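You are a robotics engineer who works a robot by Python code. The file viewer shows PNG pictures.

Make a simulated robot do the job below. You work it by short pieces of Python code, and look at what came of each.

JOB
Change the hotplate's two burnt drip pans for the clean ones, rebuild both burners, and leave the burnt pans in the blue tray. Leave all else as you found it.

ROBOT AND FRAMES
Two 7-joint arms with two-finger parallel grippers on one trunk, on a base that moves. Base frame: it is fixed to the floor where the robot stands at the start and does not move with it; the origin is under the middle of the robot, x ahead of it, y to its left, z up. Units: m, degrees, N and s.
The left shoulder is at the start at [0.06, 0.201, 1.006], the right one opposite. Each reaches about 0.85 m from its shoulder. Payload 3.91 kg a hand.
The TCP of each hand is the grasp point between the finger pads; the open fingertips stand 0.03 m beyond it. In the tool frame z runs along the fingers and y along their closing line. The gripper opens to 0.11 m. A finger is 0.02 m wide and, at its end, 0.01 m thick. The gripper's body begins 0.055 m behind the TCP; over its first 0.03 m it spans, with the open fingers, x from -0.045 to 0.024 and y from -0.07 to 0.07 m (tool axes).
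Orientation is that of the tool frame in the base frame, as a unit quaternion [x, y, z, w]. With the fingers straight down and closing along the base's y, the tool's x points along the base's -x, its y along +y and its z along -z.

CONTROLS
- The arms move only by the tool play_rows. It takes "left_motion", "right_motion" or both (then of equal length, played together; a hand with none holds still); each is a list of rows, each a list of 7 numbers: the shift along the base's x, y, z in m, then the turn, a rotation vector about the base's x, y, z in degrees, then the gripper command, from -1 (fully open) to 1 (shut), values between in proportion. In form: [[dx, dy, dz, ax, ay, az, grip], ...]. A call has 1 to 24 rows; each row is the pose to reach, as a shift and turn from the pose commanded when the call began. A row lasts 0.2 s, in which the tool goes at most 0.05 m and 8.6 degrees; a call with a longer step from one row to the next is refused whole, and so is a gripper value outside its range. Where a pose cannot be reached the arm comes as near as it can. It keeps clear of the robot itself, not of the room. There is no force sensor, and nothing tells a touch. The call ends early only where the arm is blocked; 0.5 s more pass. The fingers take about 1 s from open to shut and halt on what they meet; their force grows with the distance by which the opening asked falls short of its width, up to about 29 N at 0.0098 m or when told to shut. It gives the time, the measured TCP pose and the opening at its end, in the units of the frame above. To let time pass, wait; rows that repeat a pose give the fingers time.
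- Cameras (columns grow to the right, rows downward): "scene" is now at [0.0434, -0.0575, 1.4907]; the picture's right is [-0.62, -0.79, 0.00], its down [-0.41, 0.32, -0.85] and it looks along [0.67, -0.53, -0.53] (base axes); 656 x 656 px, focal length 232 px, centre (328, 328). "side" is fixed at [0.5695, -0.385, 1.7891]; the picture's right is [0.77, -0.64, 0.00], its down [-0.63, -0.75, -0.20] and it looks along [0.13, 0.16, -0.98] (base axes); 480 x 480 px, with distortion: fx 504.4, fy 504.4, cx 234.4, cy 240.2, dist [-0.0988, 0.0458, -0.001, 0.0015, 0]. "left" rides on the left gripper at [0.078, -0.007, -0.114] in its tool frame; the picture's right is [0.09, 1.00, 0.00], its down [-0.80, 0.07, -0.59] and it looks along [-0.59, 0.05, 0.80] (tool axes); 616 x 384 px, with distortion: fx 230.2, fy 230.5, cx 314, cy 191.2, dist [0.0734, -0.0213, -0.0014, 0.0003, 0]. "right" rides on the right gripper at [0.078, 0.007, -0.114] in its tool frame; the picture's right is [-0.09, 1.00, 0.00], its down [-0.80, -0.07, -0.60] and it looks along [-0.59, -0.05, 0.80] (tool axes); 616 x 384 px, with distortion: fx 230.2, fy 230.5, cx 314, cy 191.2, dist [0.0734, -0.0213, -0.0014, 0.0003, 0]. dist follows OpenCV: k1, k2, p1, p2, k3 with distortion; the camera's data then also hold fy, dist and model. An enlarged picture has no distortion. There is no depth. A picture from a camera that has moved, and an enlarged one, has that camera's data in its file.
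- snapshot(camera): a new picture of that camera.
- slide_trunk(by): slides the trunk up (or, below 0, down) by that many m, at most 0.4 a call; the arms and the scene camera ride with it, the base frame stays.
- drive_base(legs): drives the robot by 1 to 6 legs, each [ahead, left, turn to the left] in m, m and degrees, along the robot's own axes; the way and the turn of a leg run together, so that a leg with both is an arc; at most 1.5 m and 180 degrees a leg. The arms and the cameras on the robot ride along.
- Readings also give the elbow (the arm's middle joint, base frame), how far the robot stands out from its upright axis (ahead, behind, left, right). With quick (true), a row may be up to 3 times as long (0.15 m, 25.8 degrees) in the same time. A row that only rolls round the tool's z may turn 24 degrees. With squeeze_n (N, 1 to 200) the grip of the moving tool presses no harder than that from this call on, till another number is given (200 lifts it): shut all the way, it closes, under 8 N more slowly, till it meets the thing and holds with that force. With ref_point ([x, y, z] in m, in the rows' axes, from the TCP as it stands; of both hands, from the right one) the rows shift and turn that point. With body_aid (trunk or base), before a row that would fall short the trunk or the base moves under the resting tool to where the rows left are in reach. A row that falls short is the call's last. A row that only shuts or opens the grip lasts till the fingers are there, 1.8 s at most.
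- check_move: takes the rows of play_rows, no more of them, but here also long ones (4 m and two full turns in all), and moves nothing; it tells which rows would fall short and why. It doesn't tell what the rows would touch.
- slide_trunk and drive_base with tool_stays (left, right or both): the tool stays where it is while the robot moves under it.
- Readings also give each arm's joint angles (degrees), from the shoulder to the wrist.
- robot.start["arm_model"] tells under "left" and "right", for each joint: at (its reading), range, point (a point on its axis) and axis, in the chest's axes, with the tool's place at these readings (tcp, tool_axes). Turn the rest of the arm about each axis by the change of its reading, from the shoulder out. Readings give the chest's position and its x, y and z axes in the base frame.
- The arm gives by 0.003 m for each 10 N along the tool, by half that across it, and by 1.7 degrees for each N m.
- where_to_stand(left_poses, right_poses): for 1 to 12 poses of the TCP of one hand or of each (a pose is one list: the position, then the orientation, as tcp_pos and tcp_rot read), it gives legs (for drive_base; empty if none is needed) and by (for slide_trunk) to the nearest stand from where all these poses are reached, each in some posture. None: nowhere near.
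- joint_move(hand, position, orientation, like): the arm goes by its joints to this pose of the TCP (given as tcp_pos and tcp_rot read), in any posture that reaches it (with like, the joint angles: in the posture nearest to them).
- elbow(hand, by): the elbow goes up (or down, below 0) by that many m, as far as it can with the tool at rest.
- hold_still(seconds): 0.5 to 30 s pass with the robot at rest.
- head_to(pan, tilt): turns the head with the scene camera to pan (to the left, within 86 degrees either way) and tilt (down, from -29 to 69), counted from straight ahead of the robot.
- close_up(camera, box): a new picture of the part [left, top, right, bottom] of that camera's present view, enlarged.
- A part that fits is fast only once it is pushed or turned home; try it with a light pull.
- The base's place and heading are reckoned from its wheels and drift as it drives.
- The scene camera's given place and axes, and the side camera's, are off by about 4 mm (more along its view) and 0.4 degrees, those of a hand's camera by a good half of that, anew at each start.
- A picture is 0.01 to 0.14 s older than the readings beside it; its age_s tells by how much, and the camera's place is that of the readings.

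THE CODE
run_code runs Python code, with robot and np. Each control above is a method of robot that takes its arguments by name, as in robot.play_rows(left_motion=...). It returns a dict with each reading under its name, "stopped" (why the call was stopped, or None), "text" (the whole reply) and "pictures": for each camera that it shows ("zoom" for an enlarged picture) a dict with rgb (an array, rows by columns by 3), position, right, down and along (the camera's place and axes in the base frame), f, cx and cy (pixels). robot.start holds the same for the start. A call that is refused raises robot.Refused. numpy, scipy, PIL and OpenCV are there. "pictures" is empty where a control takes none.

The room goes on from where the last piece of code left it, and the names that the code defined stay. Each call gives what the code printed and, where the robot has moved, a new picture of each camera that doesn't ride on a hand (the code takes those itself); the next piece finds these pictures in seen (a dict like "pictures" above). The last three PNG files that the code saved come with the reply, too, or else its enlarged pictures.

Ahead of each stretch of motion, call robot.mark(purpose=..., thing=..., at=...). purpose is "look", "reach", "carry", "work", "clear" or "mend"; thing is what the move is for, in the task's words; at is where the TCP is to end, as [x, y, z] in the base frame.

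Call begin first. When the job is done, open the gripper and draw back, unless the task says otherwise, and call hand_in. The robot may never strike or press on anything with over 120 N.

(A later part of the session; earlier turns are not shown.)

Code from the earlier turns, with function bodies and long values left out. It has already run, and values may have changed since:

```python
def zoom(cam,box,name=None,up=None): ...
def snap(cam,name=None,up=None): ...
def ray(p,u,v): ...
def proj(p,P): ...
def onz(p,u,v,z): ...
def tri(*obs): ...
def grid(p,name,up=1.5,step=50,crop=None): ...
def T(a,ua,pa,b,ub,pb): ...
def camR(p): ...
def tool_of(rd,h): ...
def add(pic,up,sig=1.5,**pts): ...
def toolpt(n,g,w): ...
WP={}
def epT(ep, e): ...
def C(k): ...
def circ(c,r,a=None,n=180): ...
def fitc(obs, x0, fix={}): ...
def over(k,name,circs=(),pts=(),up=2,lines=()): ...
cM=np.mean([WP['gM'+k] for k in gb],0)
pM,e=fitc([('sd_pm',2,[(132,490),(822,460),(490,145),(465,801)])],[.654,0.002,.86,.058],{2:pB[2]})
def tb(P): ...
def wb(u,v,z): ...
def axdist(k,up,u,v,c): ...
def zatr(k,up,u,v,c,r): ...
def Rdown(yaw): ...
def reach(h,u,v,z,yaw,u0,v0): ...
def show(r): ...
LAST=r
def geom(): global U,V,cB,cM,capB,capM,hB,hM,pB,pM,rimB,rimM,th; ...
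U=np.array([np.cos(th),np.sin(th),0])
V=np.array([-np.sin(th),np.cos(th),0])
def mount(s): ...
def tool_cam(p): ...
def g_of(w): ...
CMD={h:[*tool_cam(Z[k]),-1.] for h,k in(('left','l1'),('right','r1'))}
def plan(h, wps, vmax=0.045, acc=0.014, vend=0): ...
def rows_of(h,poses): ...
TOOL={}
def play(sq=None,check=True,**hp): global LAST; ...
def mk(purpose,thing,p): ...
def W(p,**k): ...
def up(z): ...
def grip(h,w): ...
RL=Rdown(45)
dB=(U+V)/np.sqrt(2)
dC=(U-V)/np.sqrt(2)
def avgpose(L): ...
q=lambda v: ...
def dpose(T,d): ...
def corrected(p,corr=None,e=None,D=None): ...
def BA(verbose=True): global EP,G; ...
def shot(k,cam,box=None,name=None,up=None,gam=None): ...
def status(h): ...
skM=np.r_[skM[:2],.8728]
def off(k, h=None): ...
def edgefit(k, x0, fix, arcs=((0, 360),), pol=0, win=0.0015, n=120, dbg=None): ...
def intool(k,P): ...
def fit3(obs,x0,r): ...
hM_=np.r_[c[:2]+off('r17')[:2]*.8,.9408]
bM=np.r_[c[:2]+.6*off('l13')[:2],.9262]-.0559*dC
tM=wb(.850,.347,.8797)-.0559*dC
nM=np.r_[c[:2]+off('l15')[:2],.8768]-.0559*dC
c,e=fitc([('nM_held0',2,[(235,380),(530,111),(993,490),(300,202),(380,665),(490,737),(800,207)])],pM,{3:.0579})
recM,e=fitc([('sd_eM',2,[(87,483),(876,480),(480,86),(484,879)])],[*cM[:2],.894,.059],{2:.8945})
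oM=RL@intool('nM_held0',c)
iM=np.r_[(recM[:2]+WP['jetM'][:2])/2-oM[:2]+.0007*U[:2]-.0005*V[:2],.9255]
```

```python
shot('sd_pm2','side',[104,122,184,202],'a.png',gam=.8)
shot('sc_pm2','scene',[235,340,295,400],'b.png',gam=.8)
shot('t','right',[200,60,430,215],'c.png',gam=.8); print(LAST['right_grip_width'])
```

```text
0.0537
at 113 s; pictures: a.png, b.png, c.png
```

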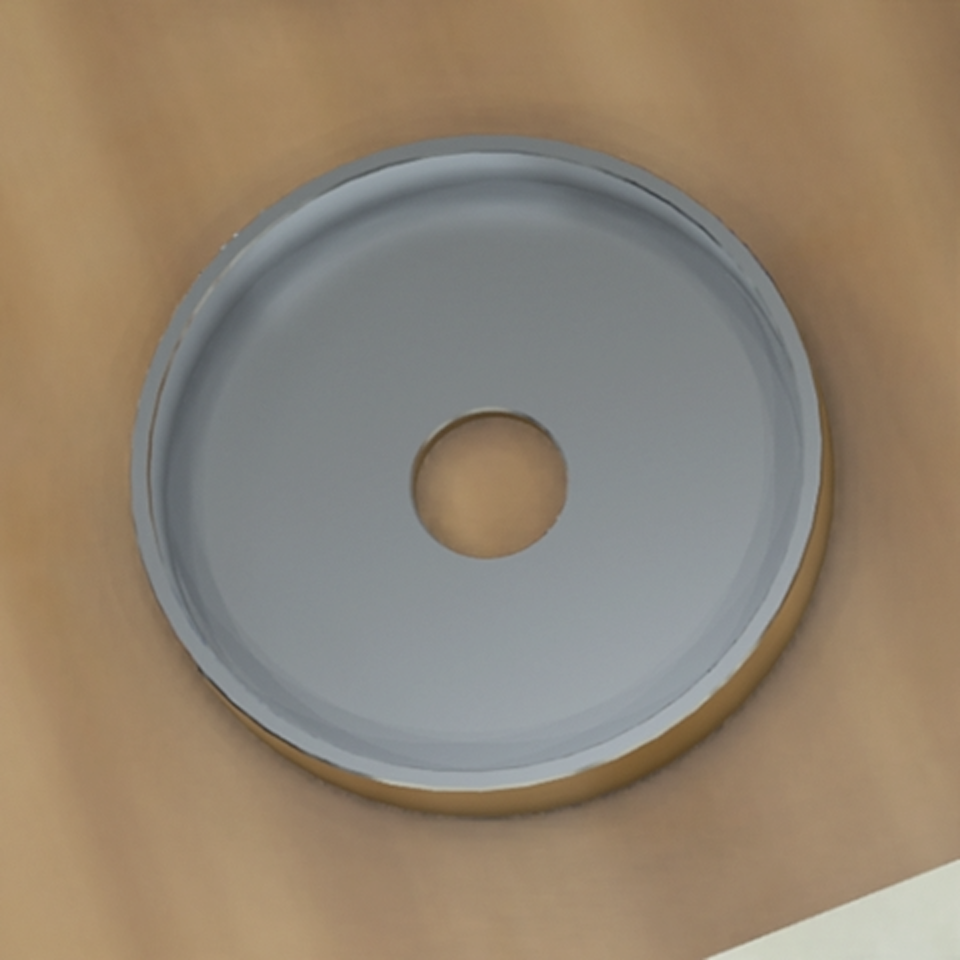

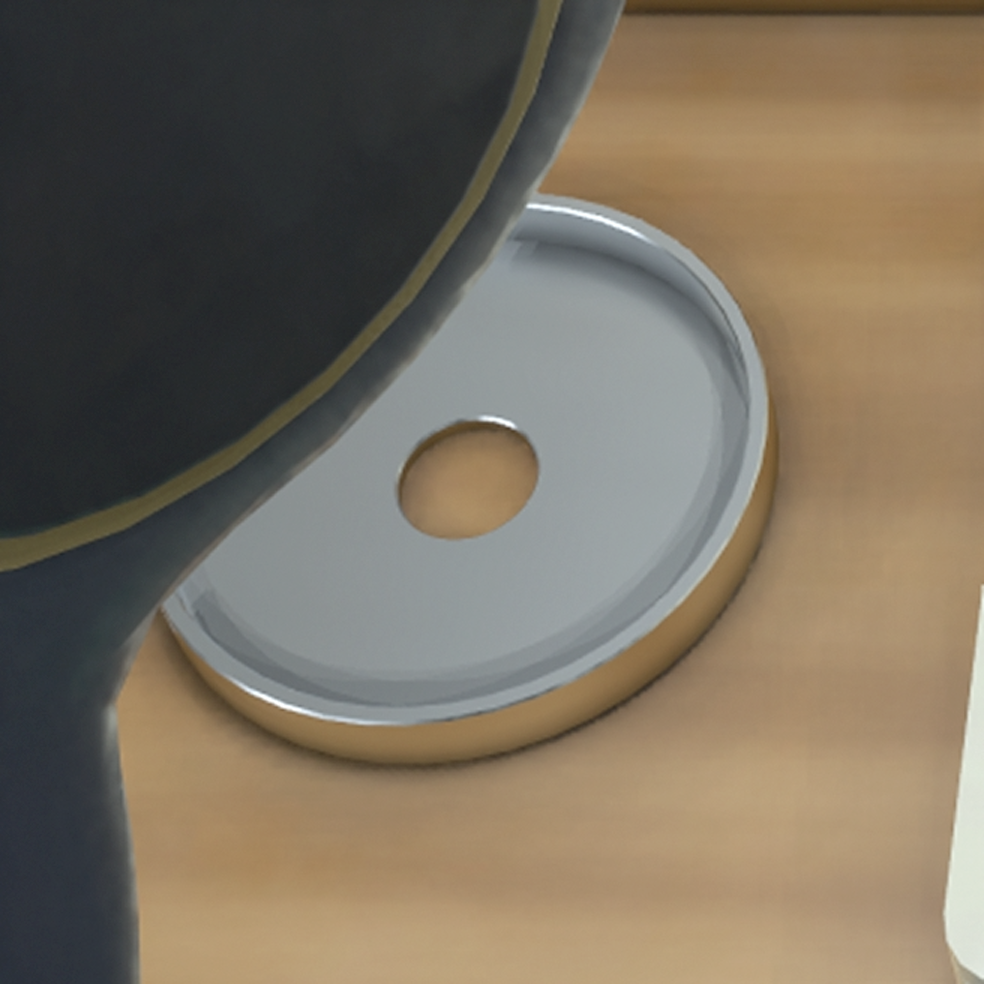

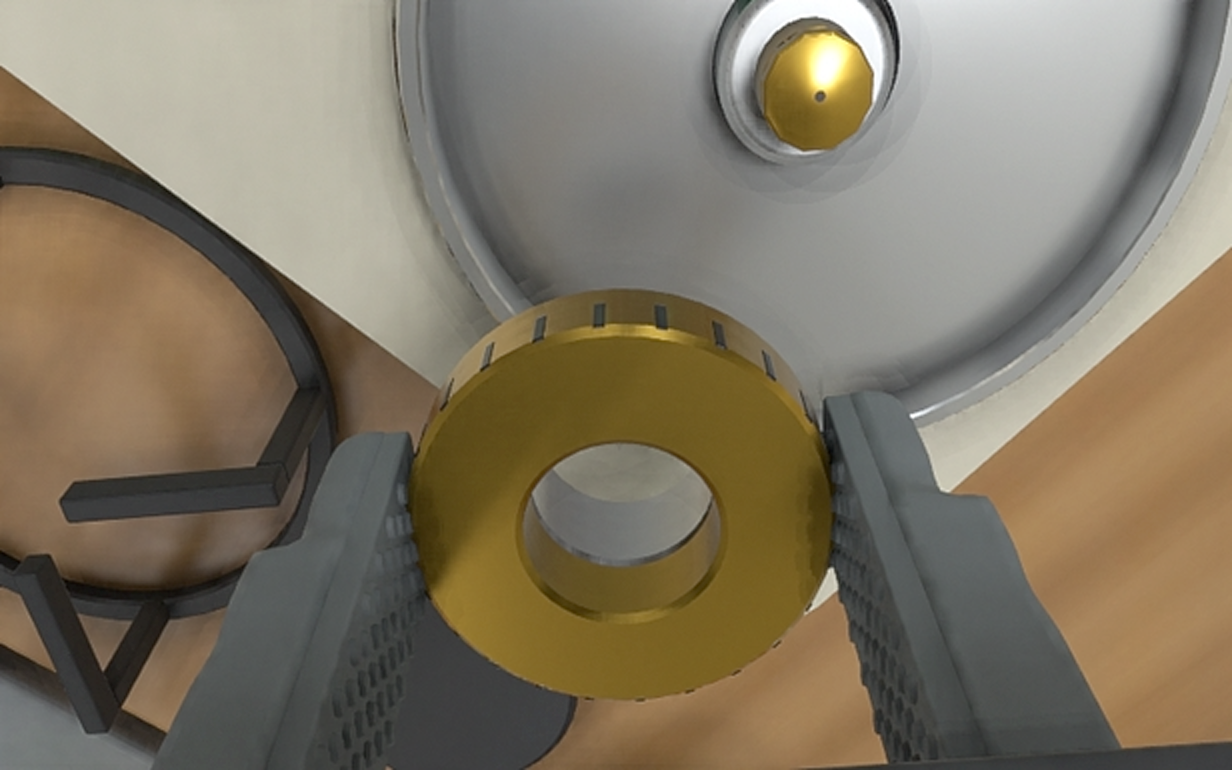

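```python
c0,e=fitc([('sd_pm',2,[(132,490),(822,460),(490,145),(465,801)])],pM,{2:.855})
c1,e=fitc([('sd_pm2',2,[(131,480),(821,450),(489,135),(464,791)])],pM,{2:.855})
pM2=np.r_[wb(.6269,.2003,0)[:2]+c1[:2]-c0[:2],.855,.0579]; print(tb(pM2))
nM=np.r_[pM2[:2],.8755]-.0559*dC
mk('mend','clean middle drip pan',nM)
p0=CMD['left'][0]
play(left=plan('left',[W(np.r_[p0[:2],1.005],r=.04,r2=.04),W(np.r_[nM[:2],1.0],r=.09,r2=.08,g=g_of(.026)),W(nM+up(.024))]),sq=200)
shot('l17','left',[60,20,370,215],'a.png',gam=.8)
over('l17','c.png',[pM2])
```

```text
[0.6274 0.202  0.855 ]
rows 13
left t 116.8 tb [0.5876 0.2425 0.9008] err mm [-0.2  1.   1.3] rot [-0.03 -0.24 -0.08] w 0.0262 q [-24.6, 20.7, -30.7, 114.4, -13.2, 46.6, 49.7] chest z 1.0052
at 117 s; pictures: scene, side, a.png, c.png
```

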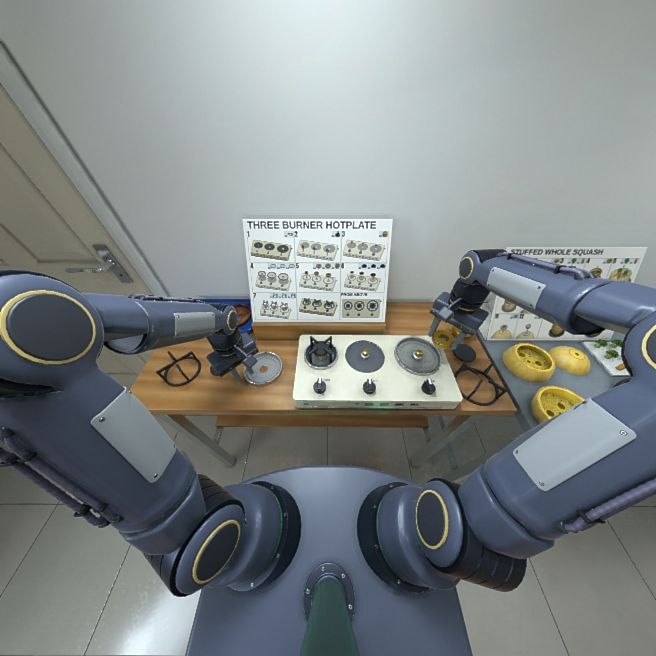

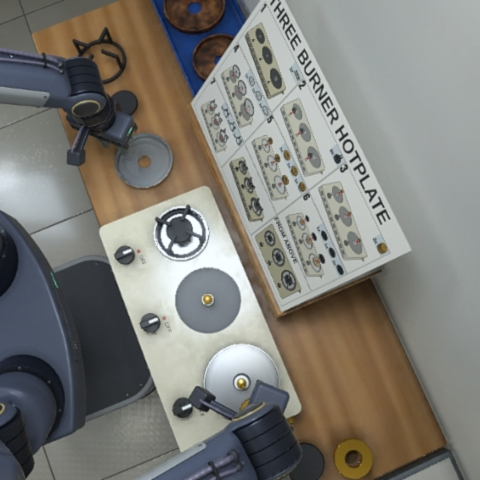

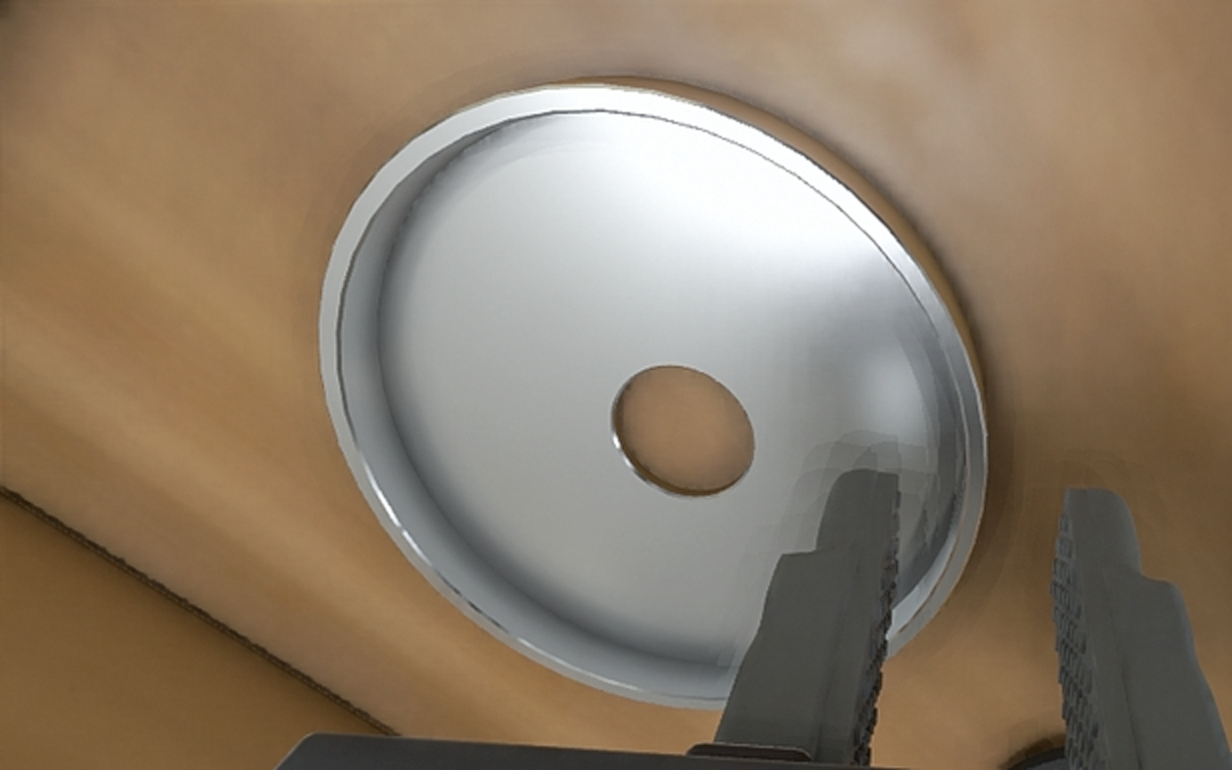

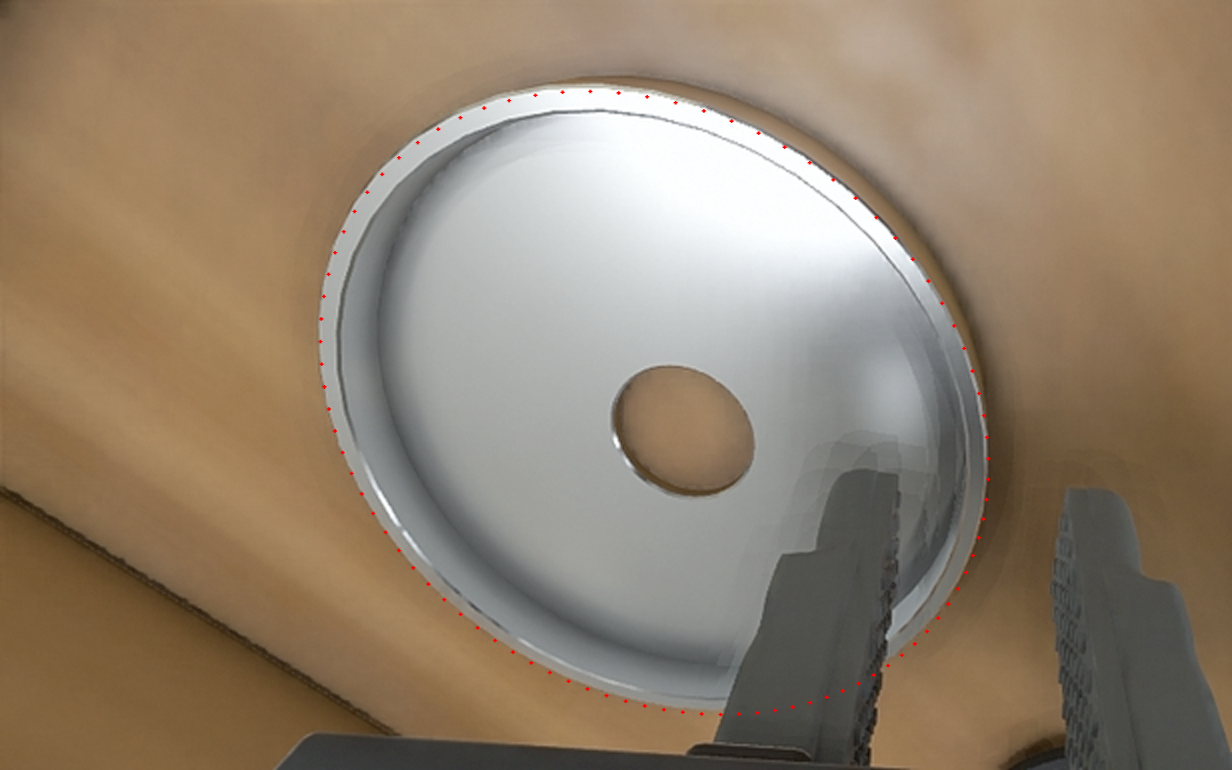

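```python
c,e=fitc([('l17',2,[(319,335),(590,85),(987,450),(700,709),(440,597),(380,170),(850,190)])],pM,{3:.0579}); print(c,e,tb(c),tb(off('l17')))
RP=Rdown(52)
nM=np.r_[c[:2]+.7*off('l17')[:2],.8747]+.0559*RP[:,1]
mk('mend','clean middle drip pan',nM)
play(left=plan('left',[W(nM+up(.012),R=RP,v=.012,r=.002),W(nM,v=.008)])+[(nM,RP,1.)],sq=200)
shot('nM_held1','left',[60,20,370,215],'a.png',gam=.8); nM_true=TOOL['left'][0].copy()
play(left=plan('left',[W(nM+up(.012),v=.004)]),check=False)
shot('l18','left',[60,20,370,215],'b.png',gam=.8)
```

```text
[0.6587 0.0031 0.8545 0.0579] [-0.09  0.08  0.12 -0.32  0.7  -0.11 -0.05] [0.6272 0.2013 0.8545] [ 0.0001 -0.0007 -0.0008]
rows 7
left t 119.3 tb [0.5815 0.2367 0.876 ] err mm [-1.7  1.5  1.3] rot [ 0.11  0.15 -0.34] w 0.0038 q [-26.1, 24.4, -33.3, 116.7, -10.6, 41.4, 55.1] chest z 1.0055
rows 4
left t 120.6 tb [0.5824 0.2365 0.8871] err mm [-0.9  1.2  0.4] rot [-0.19 -0.14 -0.27] w 0.0038 q [-26.8, 22.7, -33.5, 116.1, -10.9, 43.4, 55.2] chest z 1.0055
at 121 s; pictures: scene, side, a.png, b.png
```

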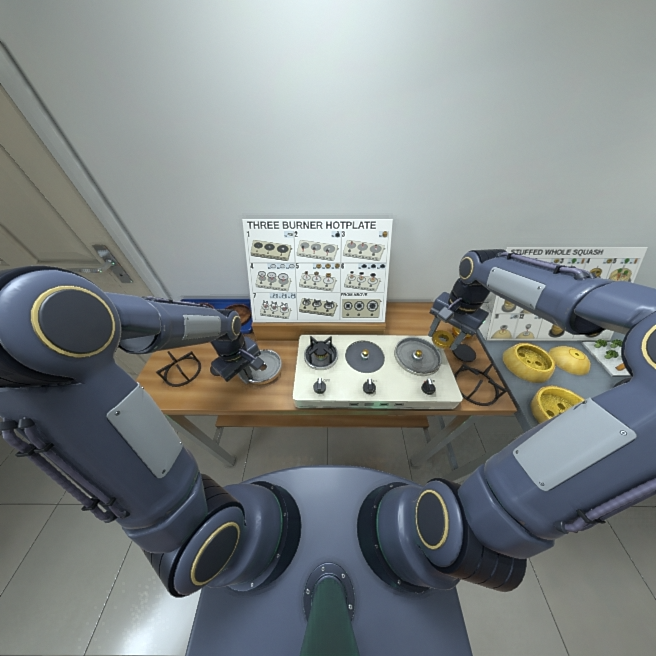

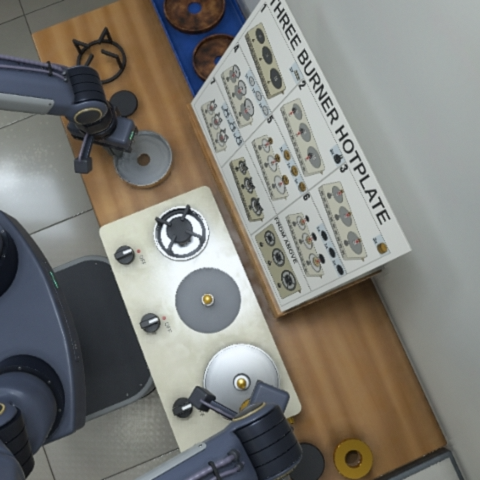

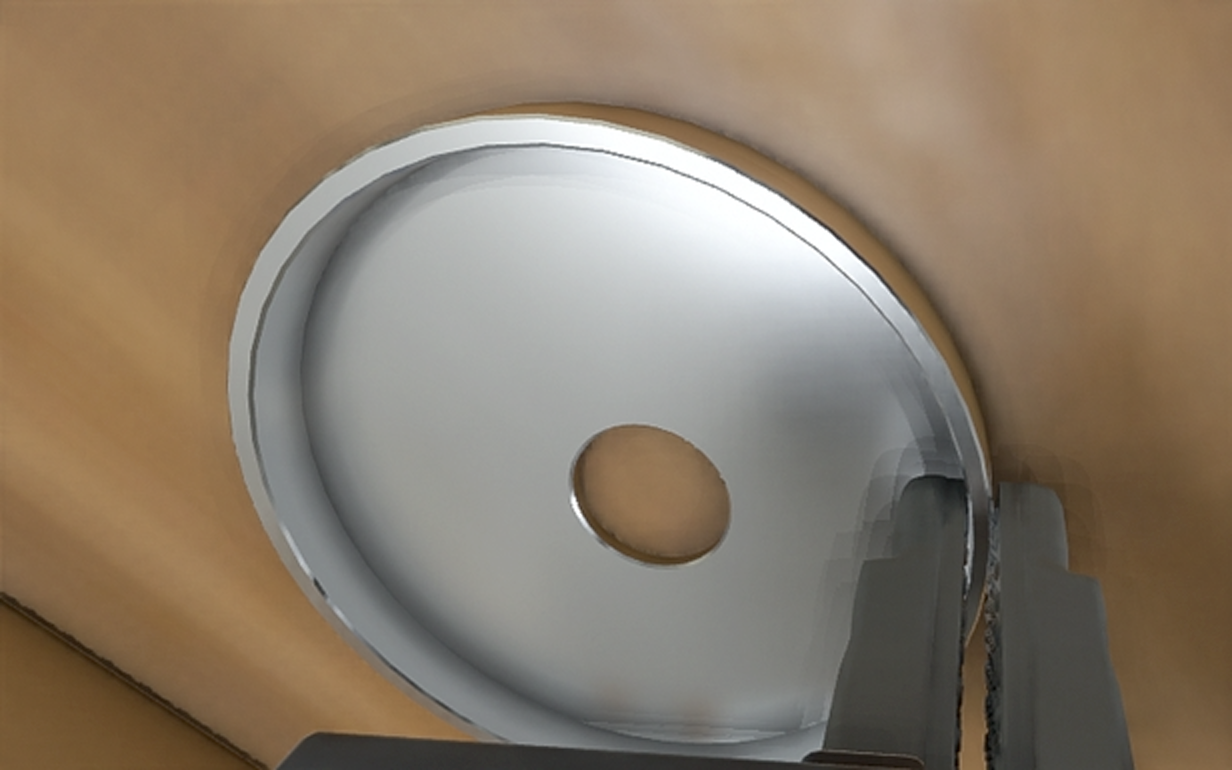

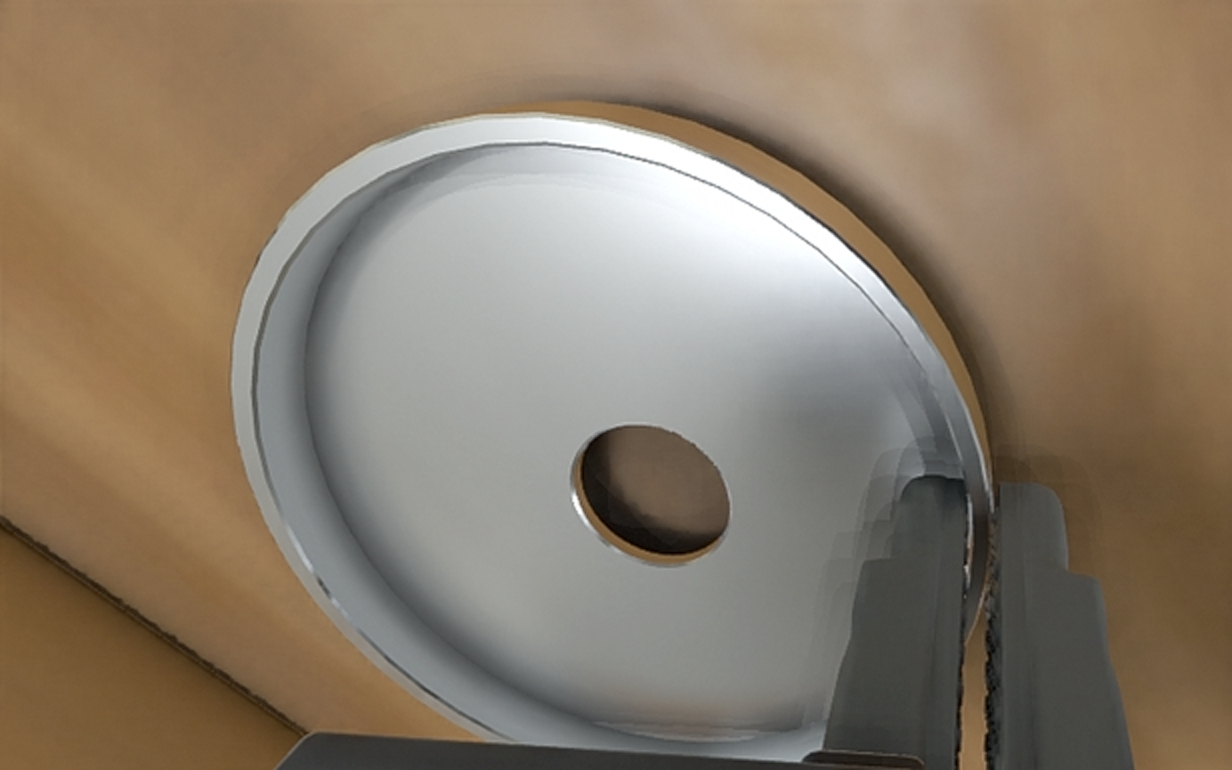

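```python
c,e=fitc([('l18',2,[(230,390),(530,113),(992,490),(296,202),(370,660),(480,737),(800,209)])],pM,{3:.0579}); print(c,e,intool('l18',c))
hh,e=fitc([('l18',2,[(569,480),(731,505),(635,424),(665,568)])],[*c[:2],.855,.0135],{2:c[2]-.0105}); print(hh,e,intool('l18',hh))
oM=RP@(intool('l18',c)+intool('l18',hh))/2
iM=np.r_[(recM[:2]+WP['jetM'][:2])/2-oM[:2],.9245]; print(tb(iM))
mk('carry','clean middle drip pan',iM)
play(left=plan('left',[W(np.r_[nM[:2],1.012],r=.07,r2=.06),W(np.r_[iM[:2],1.012],r=.04,r2=.025),W(iM+up(.045),r=0),W(iM+up(.021),v=.008)],vmax=.035,acc=.009))
shot('l19','left',[60,20,370,215],'a.png',gam=.8)
shot('l19b','left',[170,105,280,190],'b.png',gam=.8)
shot('sd_m1','side',[168,260,248,340],'c.png',gam=.8)
```

```text
[0.6579 0.0035 0.866  0.0579] [ 0.15 -0.03  0.32  0.09 -0.04 -0.11 -0.6 ] [ 0.0002 -0.0557  0.0212]
[0.6576 0.0033 0.8555 0.0133] [ 0.05  0.05 -0.05 -0.04] [ 0.0006 -0.0556  0.0317]
[ 0.5979 -0.0722  0.9245]
rows 19
left t 124.9 tb [ 0.5977 -0.0712  0.9457] err mm [-0.2  0.9  0.2] rot [-0.13 -0.09 -0.28] w 0.0038 q [-54.4, 43.7, -19.9, 89.3, -2.3, 61.2, 91.3] chest z 1.0062
at 125 s; pictures: scene, side, a.png, b.png, c.png
```

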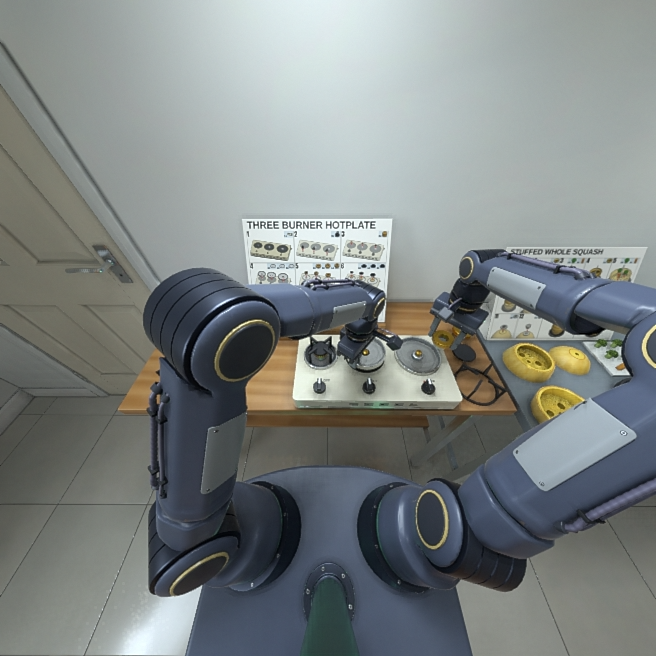

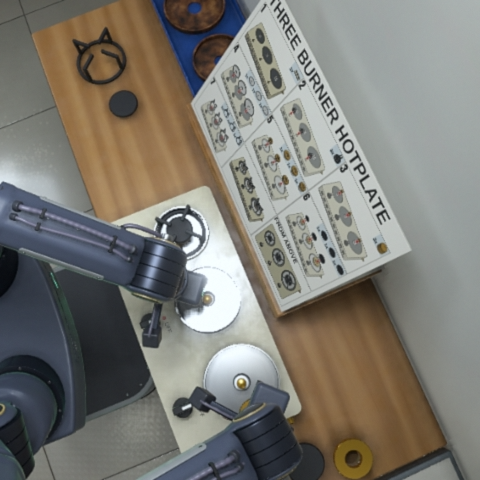

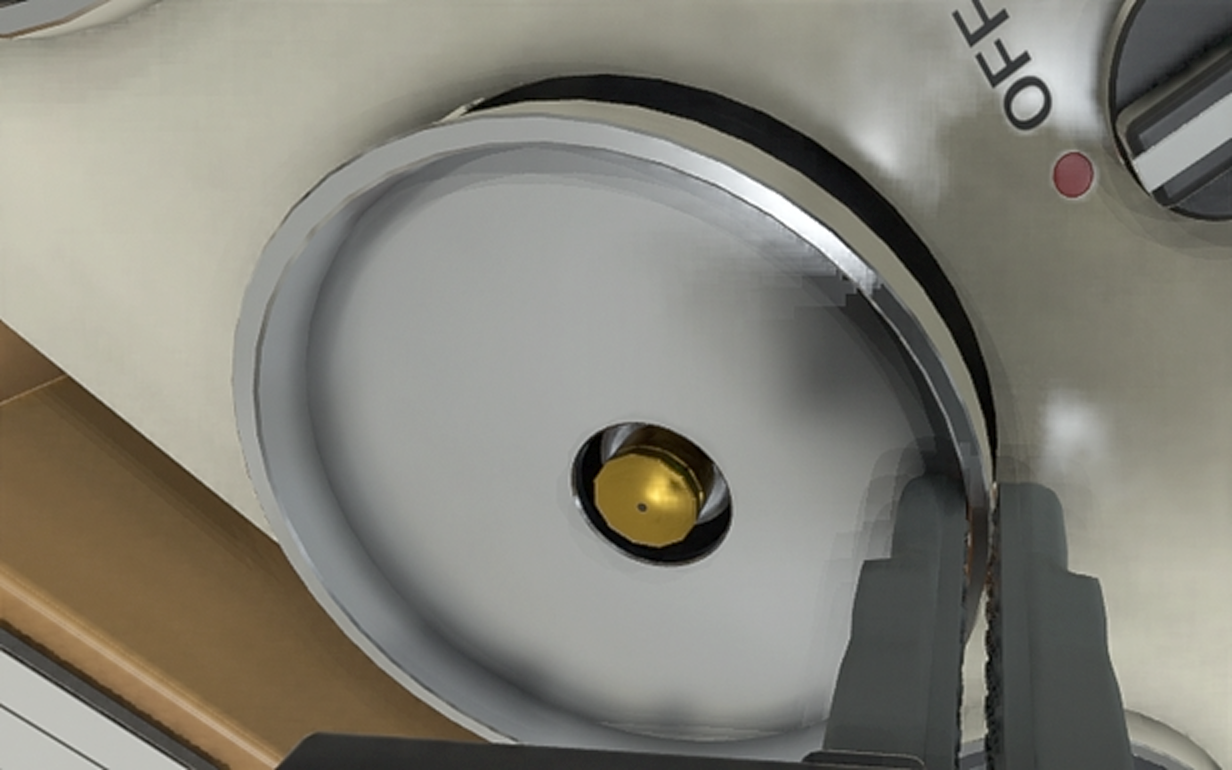

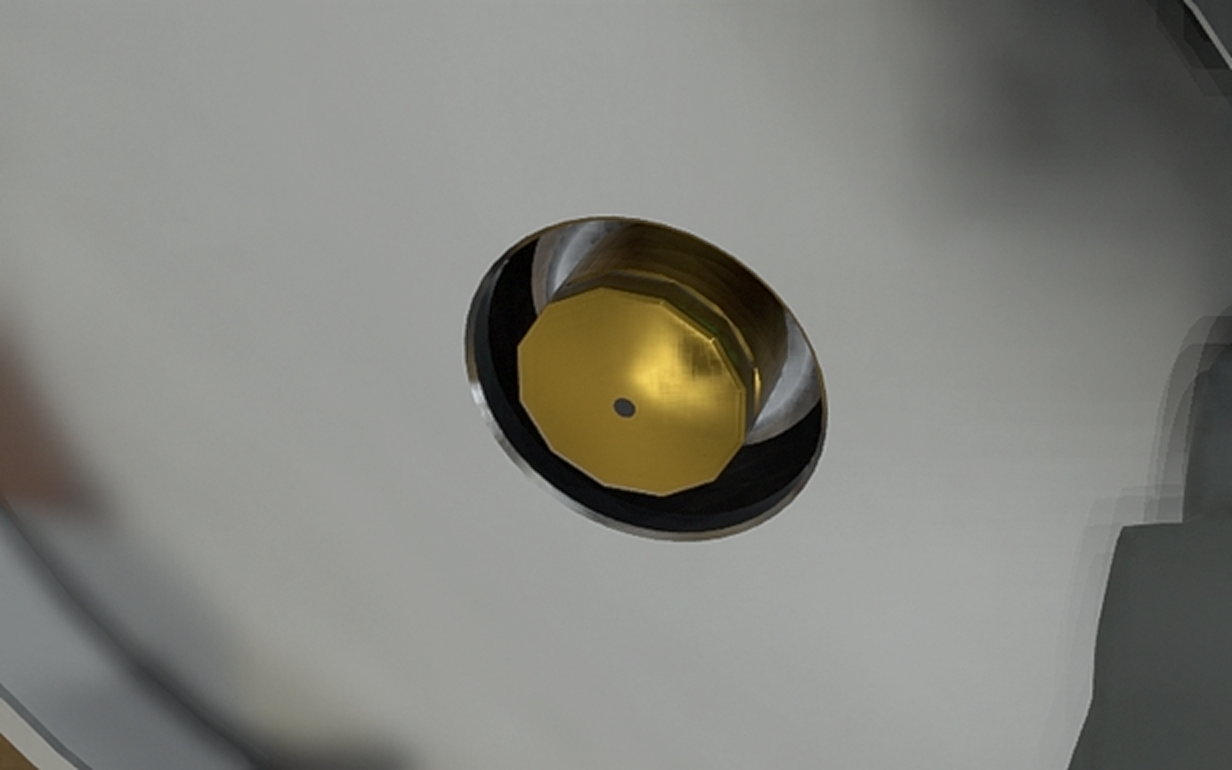

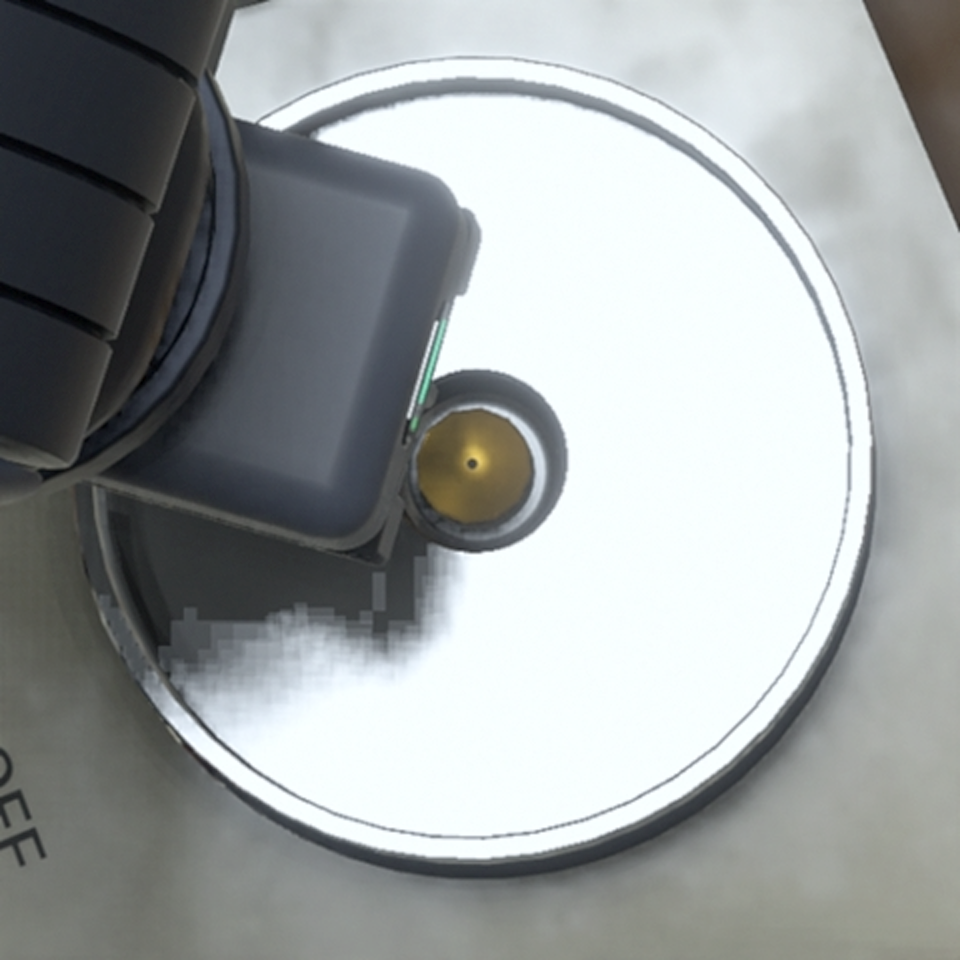

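```python
jM=onz(C('sd_eM'),472/2,463.5/2,.9183); tgtM=(recM[:2]+jM[:2])/2
h_,e=fitc([('sd_m1',2,[(568,461),(476,369),(476,552),(540,396),(540,526)])],[*cM[:2],.914,.0135],{2:.9138}); print(h_,e,tb(np.r_[h_[:2]-tgtM,0])*1000)
r_,e=fitc([('sd_m1',2,[(873,450),(470,56),(470,860),(757,175),(758,740)])],[*cM[:2],.914,.058],{2:.9243}); print(r_,e,tb(np.r_[r_[:2]-tgtM,0])*1000)
iM[:2]+=tgtM-(h_[:2]+r_[:2])/2
mk('carry','clean middle drip pan',iM)
play(left=plan('left',[W(iM+up(.0165),v=.004,r=.002),W(iM+up(.0062),v=.005)]),check=False)
shot('l20','left',[60,20,370,215],'a.png',gam=.8)
shot('sd_m2','side',[168,260,248,340],'c.png',gam=.8)
```

```text
[ 0.5803 -0.2946  0.9138  0.0133] [ 0.07  0.07 -0.04 -0.14  0.03] [0.6303 0.5836 0.    ]
[ 0.5803 -0.2945  0.9243  0.0578] [-0.    0.14 -0.15 -0.22  0.24] [0.6272 0.6749 0.    ]
rows 4
left t 126.1 tb [ 0.5973 -0.0722  0.9312] err mm [0.1 0.6 0.5] rot [-0.08 -0.11 -0.26] w 0.0038 q [-54.1, 44.8, -19.7, 90.4, -2.1, 59.0, 91.4] chest z 1.0062
at 126 s; pictures: scene, side, a.png, c.png
```

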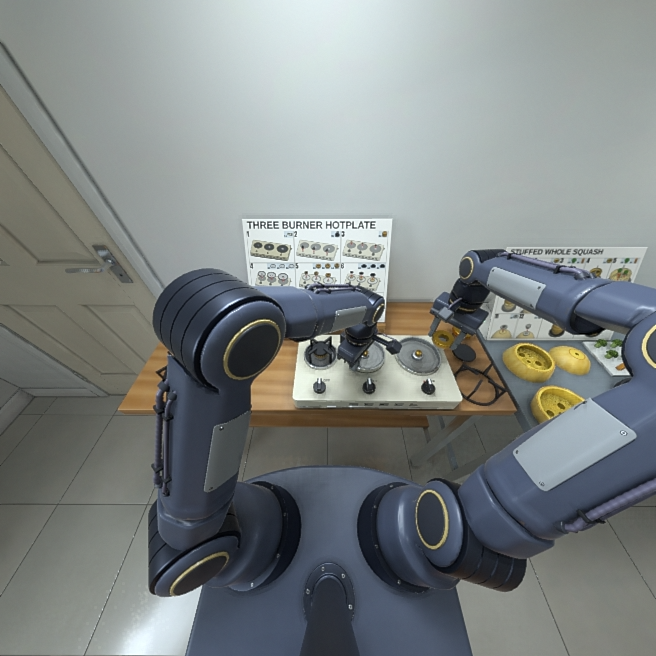

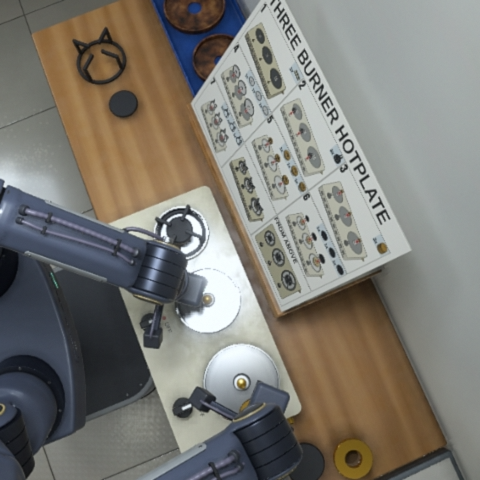

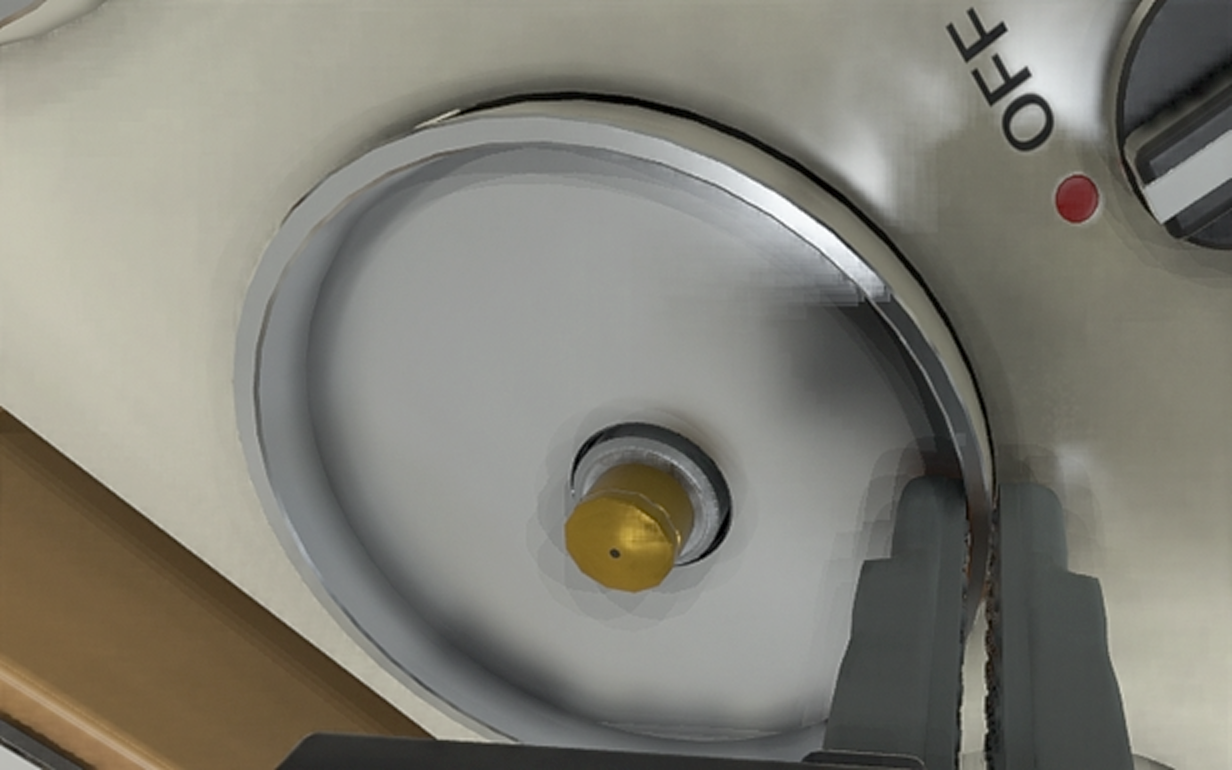

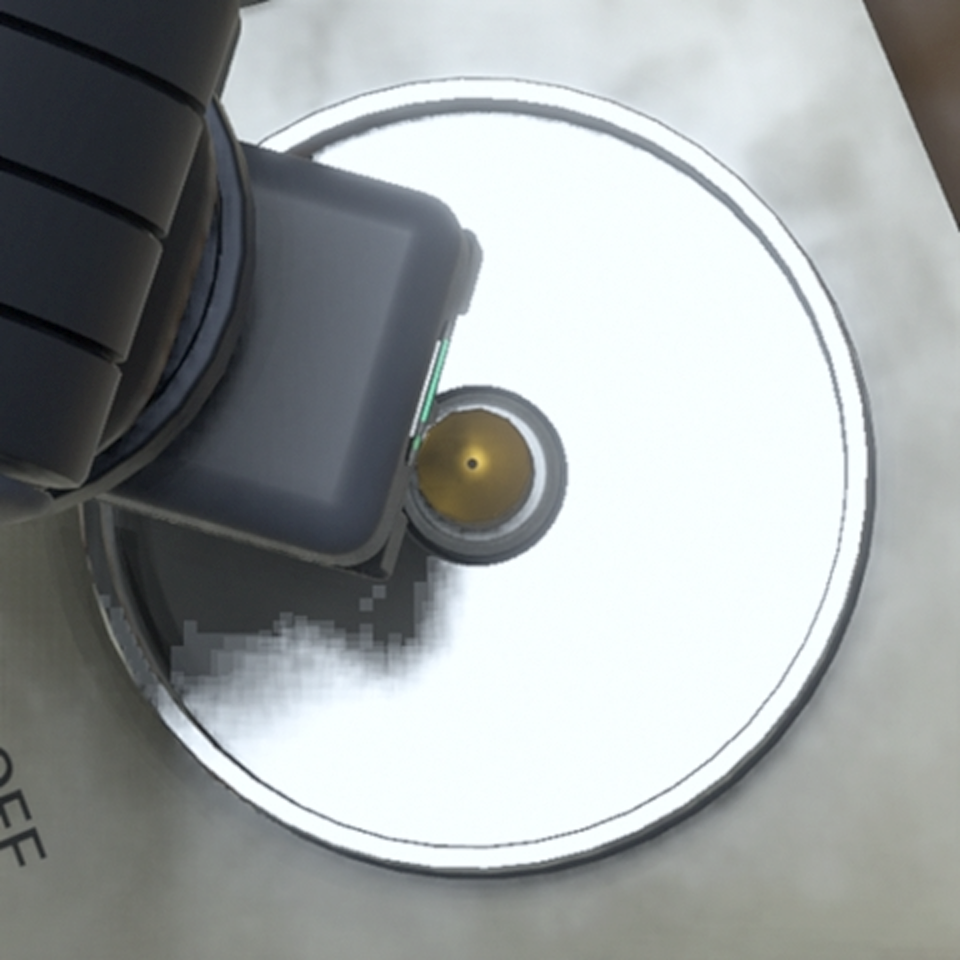

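```python
h_,e=fitc([('sd_m2',2,[(568,475),(478,385),(478,565),(542,412),(542,538)])],[*cM[:2],.9,.0135],{2:.8993}); print(h_,e,tb(np.r_[h_[:2]-tgtM,0])*1000)
iM[:2]+=tgtM-h_[:2]; iM[2]=.9232
mk('carry','clean middle drip pan',iM)
play(left=plan('left',[W(iM,v=.003)]),check=False)
shot('l21','left',[60,20,370,215],'a.png',gam=.8)
shot('sd_m3','side',[168,260,248,340],'c.png',gam=.8)
shot('t','scene',[340,325,395,380],'b.png',gam=.8)
```

```text
[ 0.5794 -0.2949  0.8993  0.0133] [ 0.03  0.04 -0.03 -0.07  0.03] [-0.2005  0.0344  0.    ]
rows 3
left t 127.0 tb [ 0.5976 -0.0718  0.9246] err mm [0.1 1.  1.4] rot [-0.12 -0.19 -0.3 ] w 0.0038 q [-53.9, 45.4, -19.7, 90.8, -2.0, 57.8, 91.3] chest z 1.0064
at 127 s; pictures: scene, side, a.png, c.png, b.png
```

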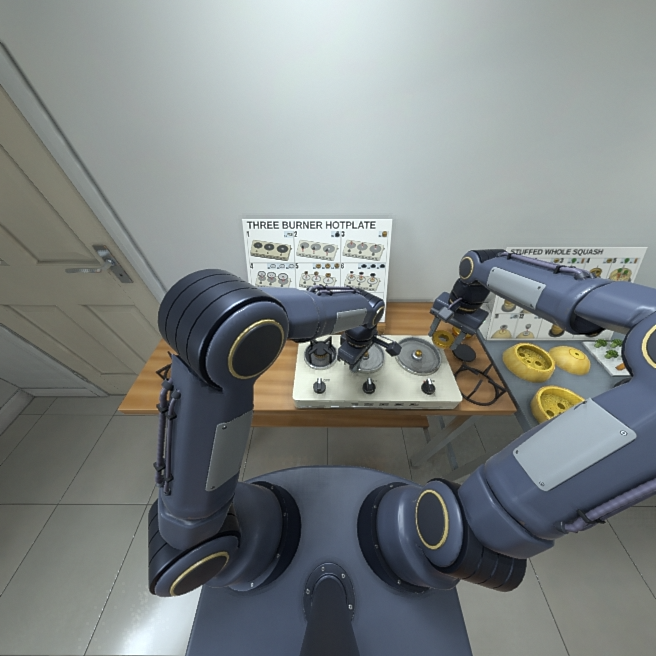

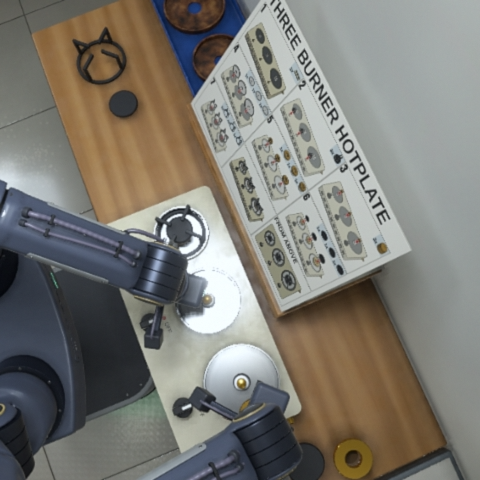

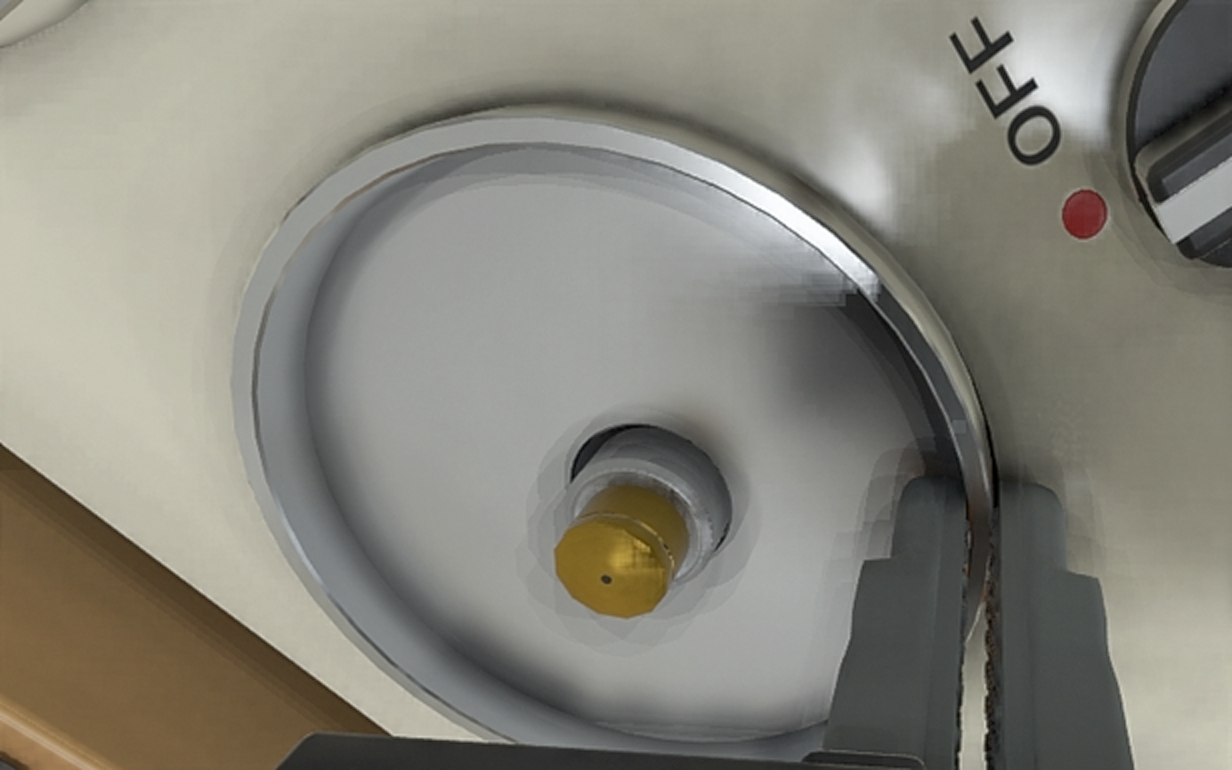

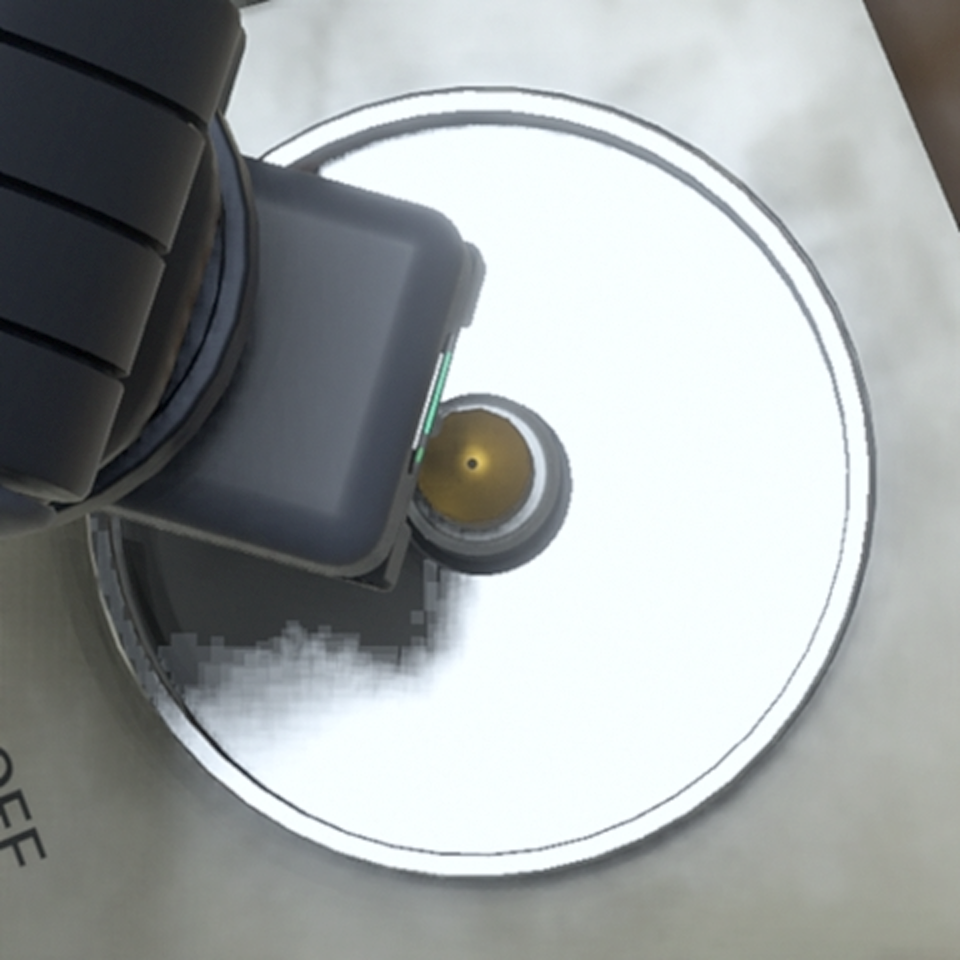

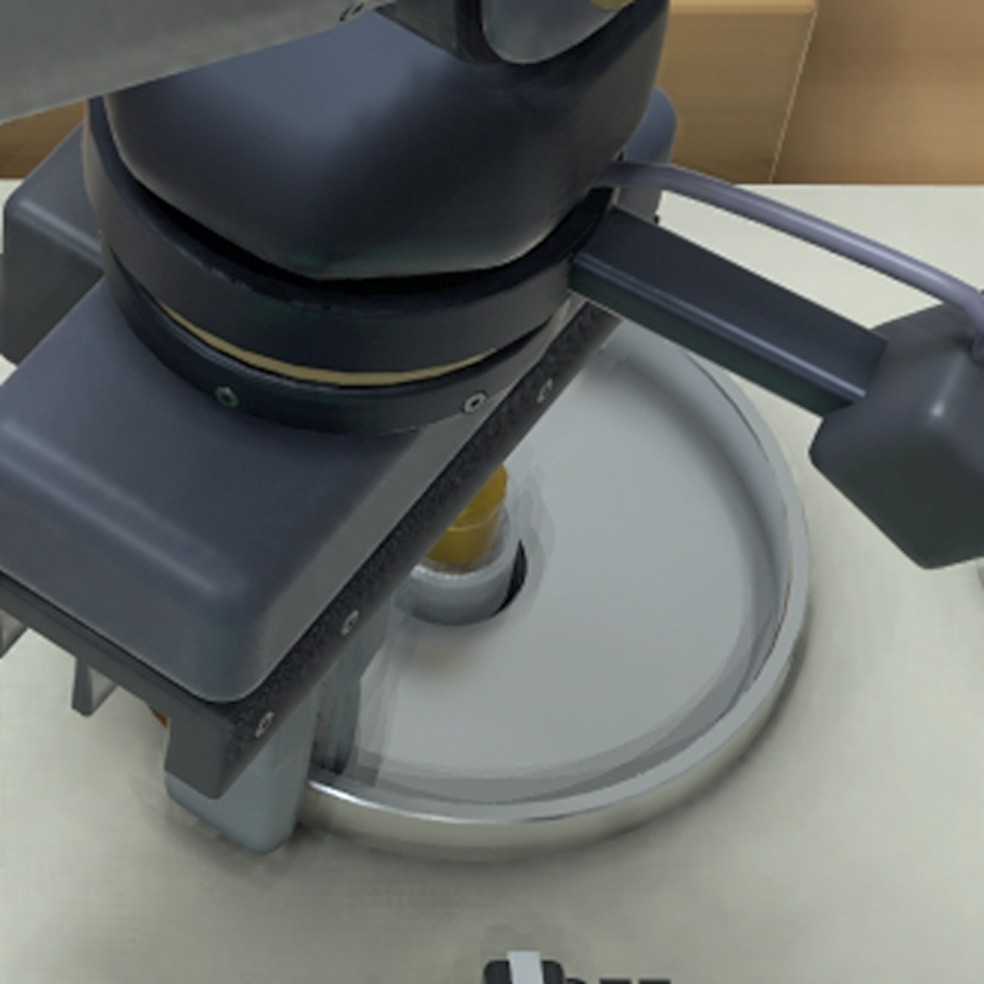

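```python
mk('clear','clean middle drip pan',iM+up(.06))
play(left=[(iM+up(.001),RP,g_of(.022))],check=False)
shot('l22','left',[60,20,370,215],'b.png',gam=.8)
mk('reach','middle burner cap',skM)
play(left=plan('left',[W(iM+up(.016),v=.015,r=0),W(np.r_[iM[:2],1.005],r=.035,r2=.035),W(np.r_[skM[:2],.995],R=RL,r=.09,r2=.08,g=g_of(.08)),W(skM+up(.022))]))
shot('sc_m4','scene',[340,325,395,380],'c.png',gam=.8); shot('sd_m4','side',[168,260,248,340])
shot('l23','left',[200,40,430,215])
hM2=hM_+.0005*dB-.0005*V
mk('carry','middle burner head',hM2)
play(right=plan('right',[W(np.r_[hM2[:2],.995],r=.04,r2=.015),W(hM2+up(.035),r=0),W(hM2+up(.017),v=.008)]))
shot('r18','right',[190,30,440,215],'a.png',gam=.8)
```

```text
rows 1
left t 127.8 tb [ 0.5988 -0.073   0.9254] err mm [ 1.3 -0.1  1.2] rot [-0.14 -0.18 -0.02] w 0.0214 q [-54.0, 45.5, -19.7, 90.7, -2.0, 57.9, 91.5] chest z 1.0063
rows 16
left t 131.4 tb [0.631  0.3379 0.8963] err mm [1.  2.9 1.5] rot [0.   0.16 0.08] w 0.0799 q [-10.4, 25.9, -32.3, 100.8, -7.1, 50.7, 31.0] chest z 1.005
rows 10
right t 133.9 tb [ 0.6398 -0.1061  0.9566] err mm [-0.7  1.8 -1.2] rot [-0.1   0.26 -0.03] w 0.0537 q [-9.1, 29.5, 15.3, 97.0, -28.7, 65.8, 82.6] chest z 1.0051
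at 134 s; pictures: scene, side, b.png, c.png, a.png
```

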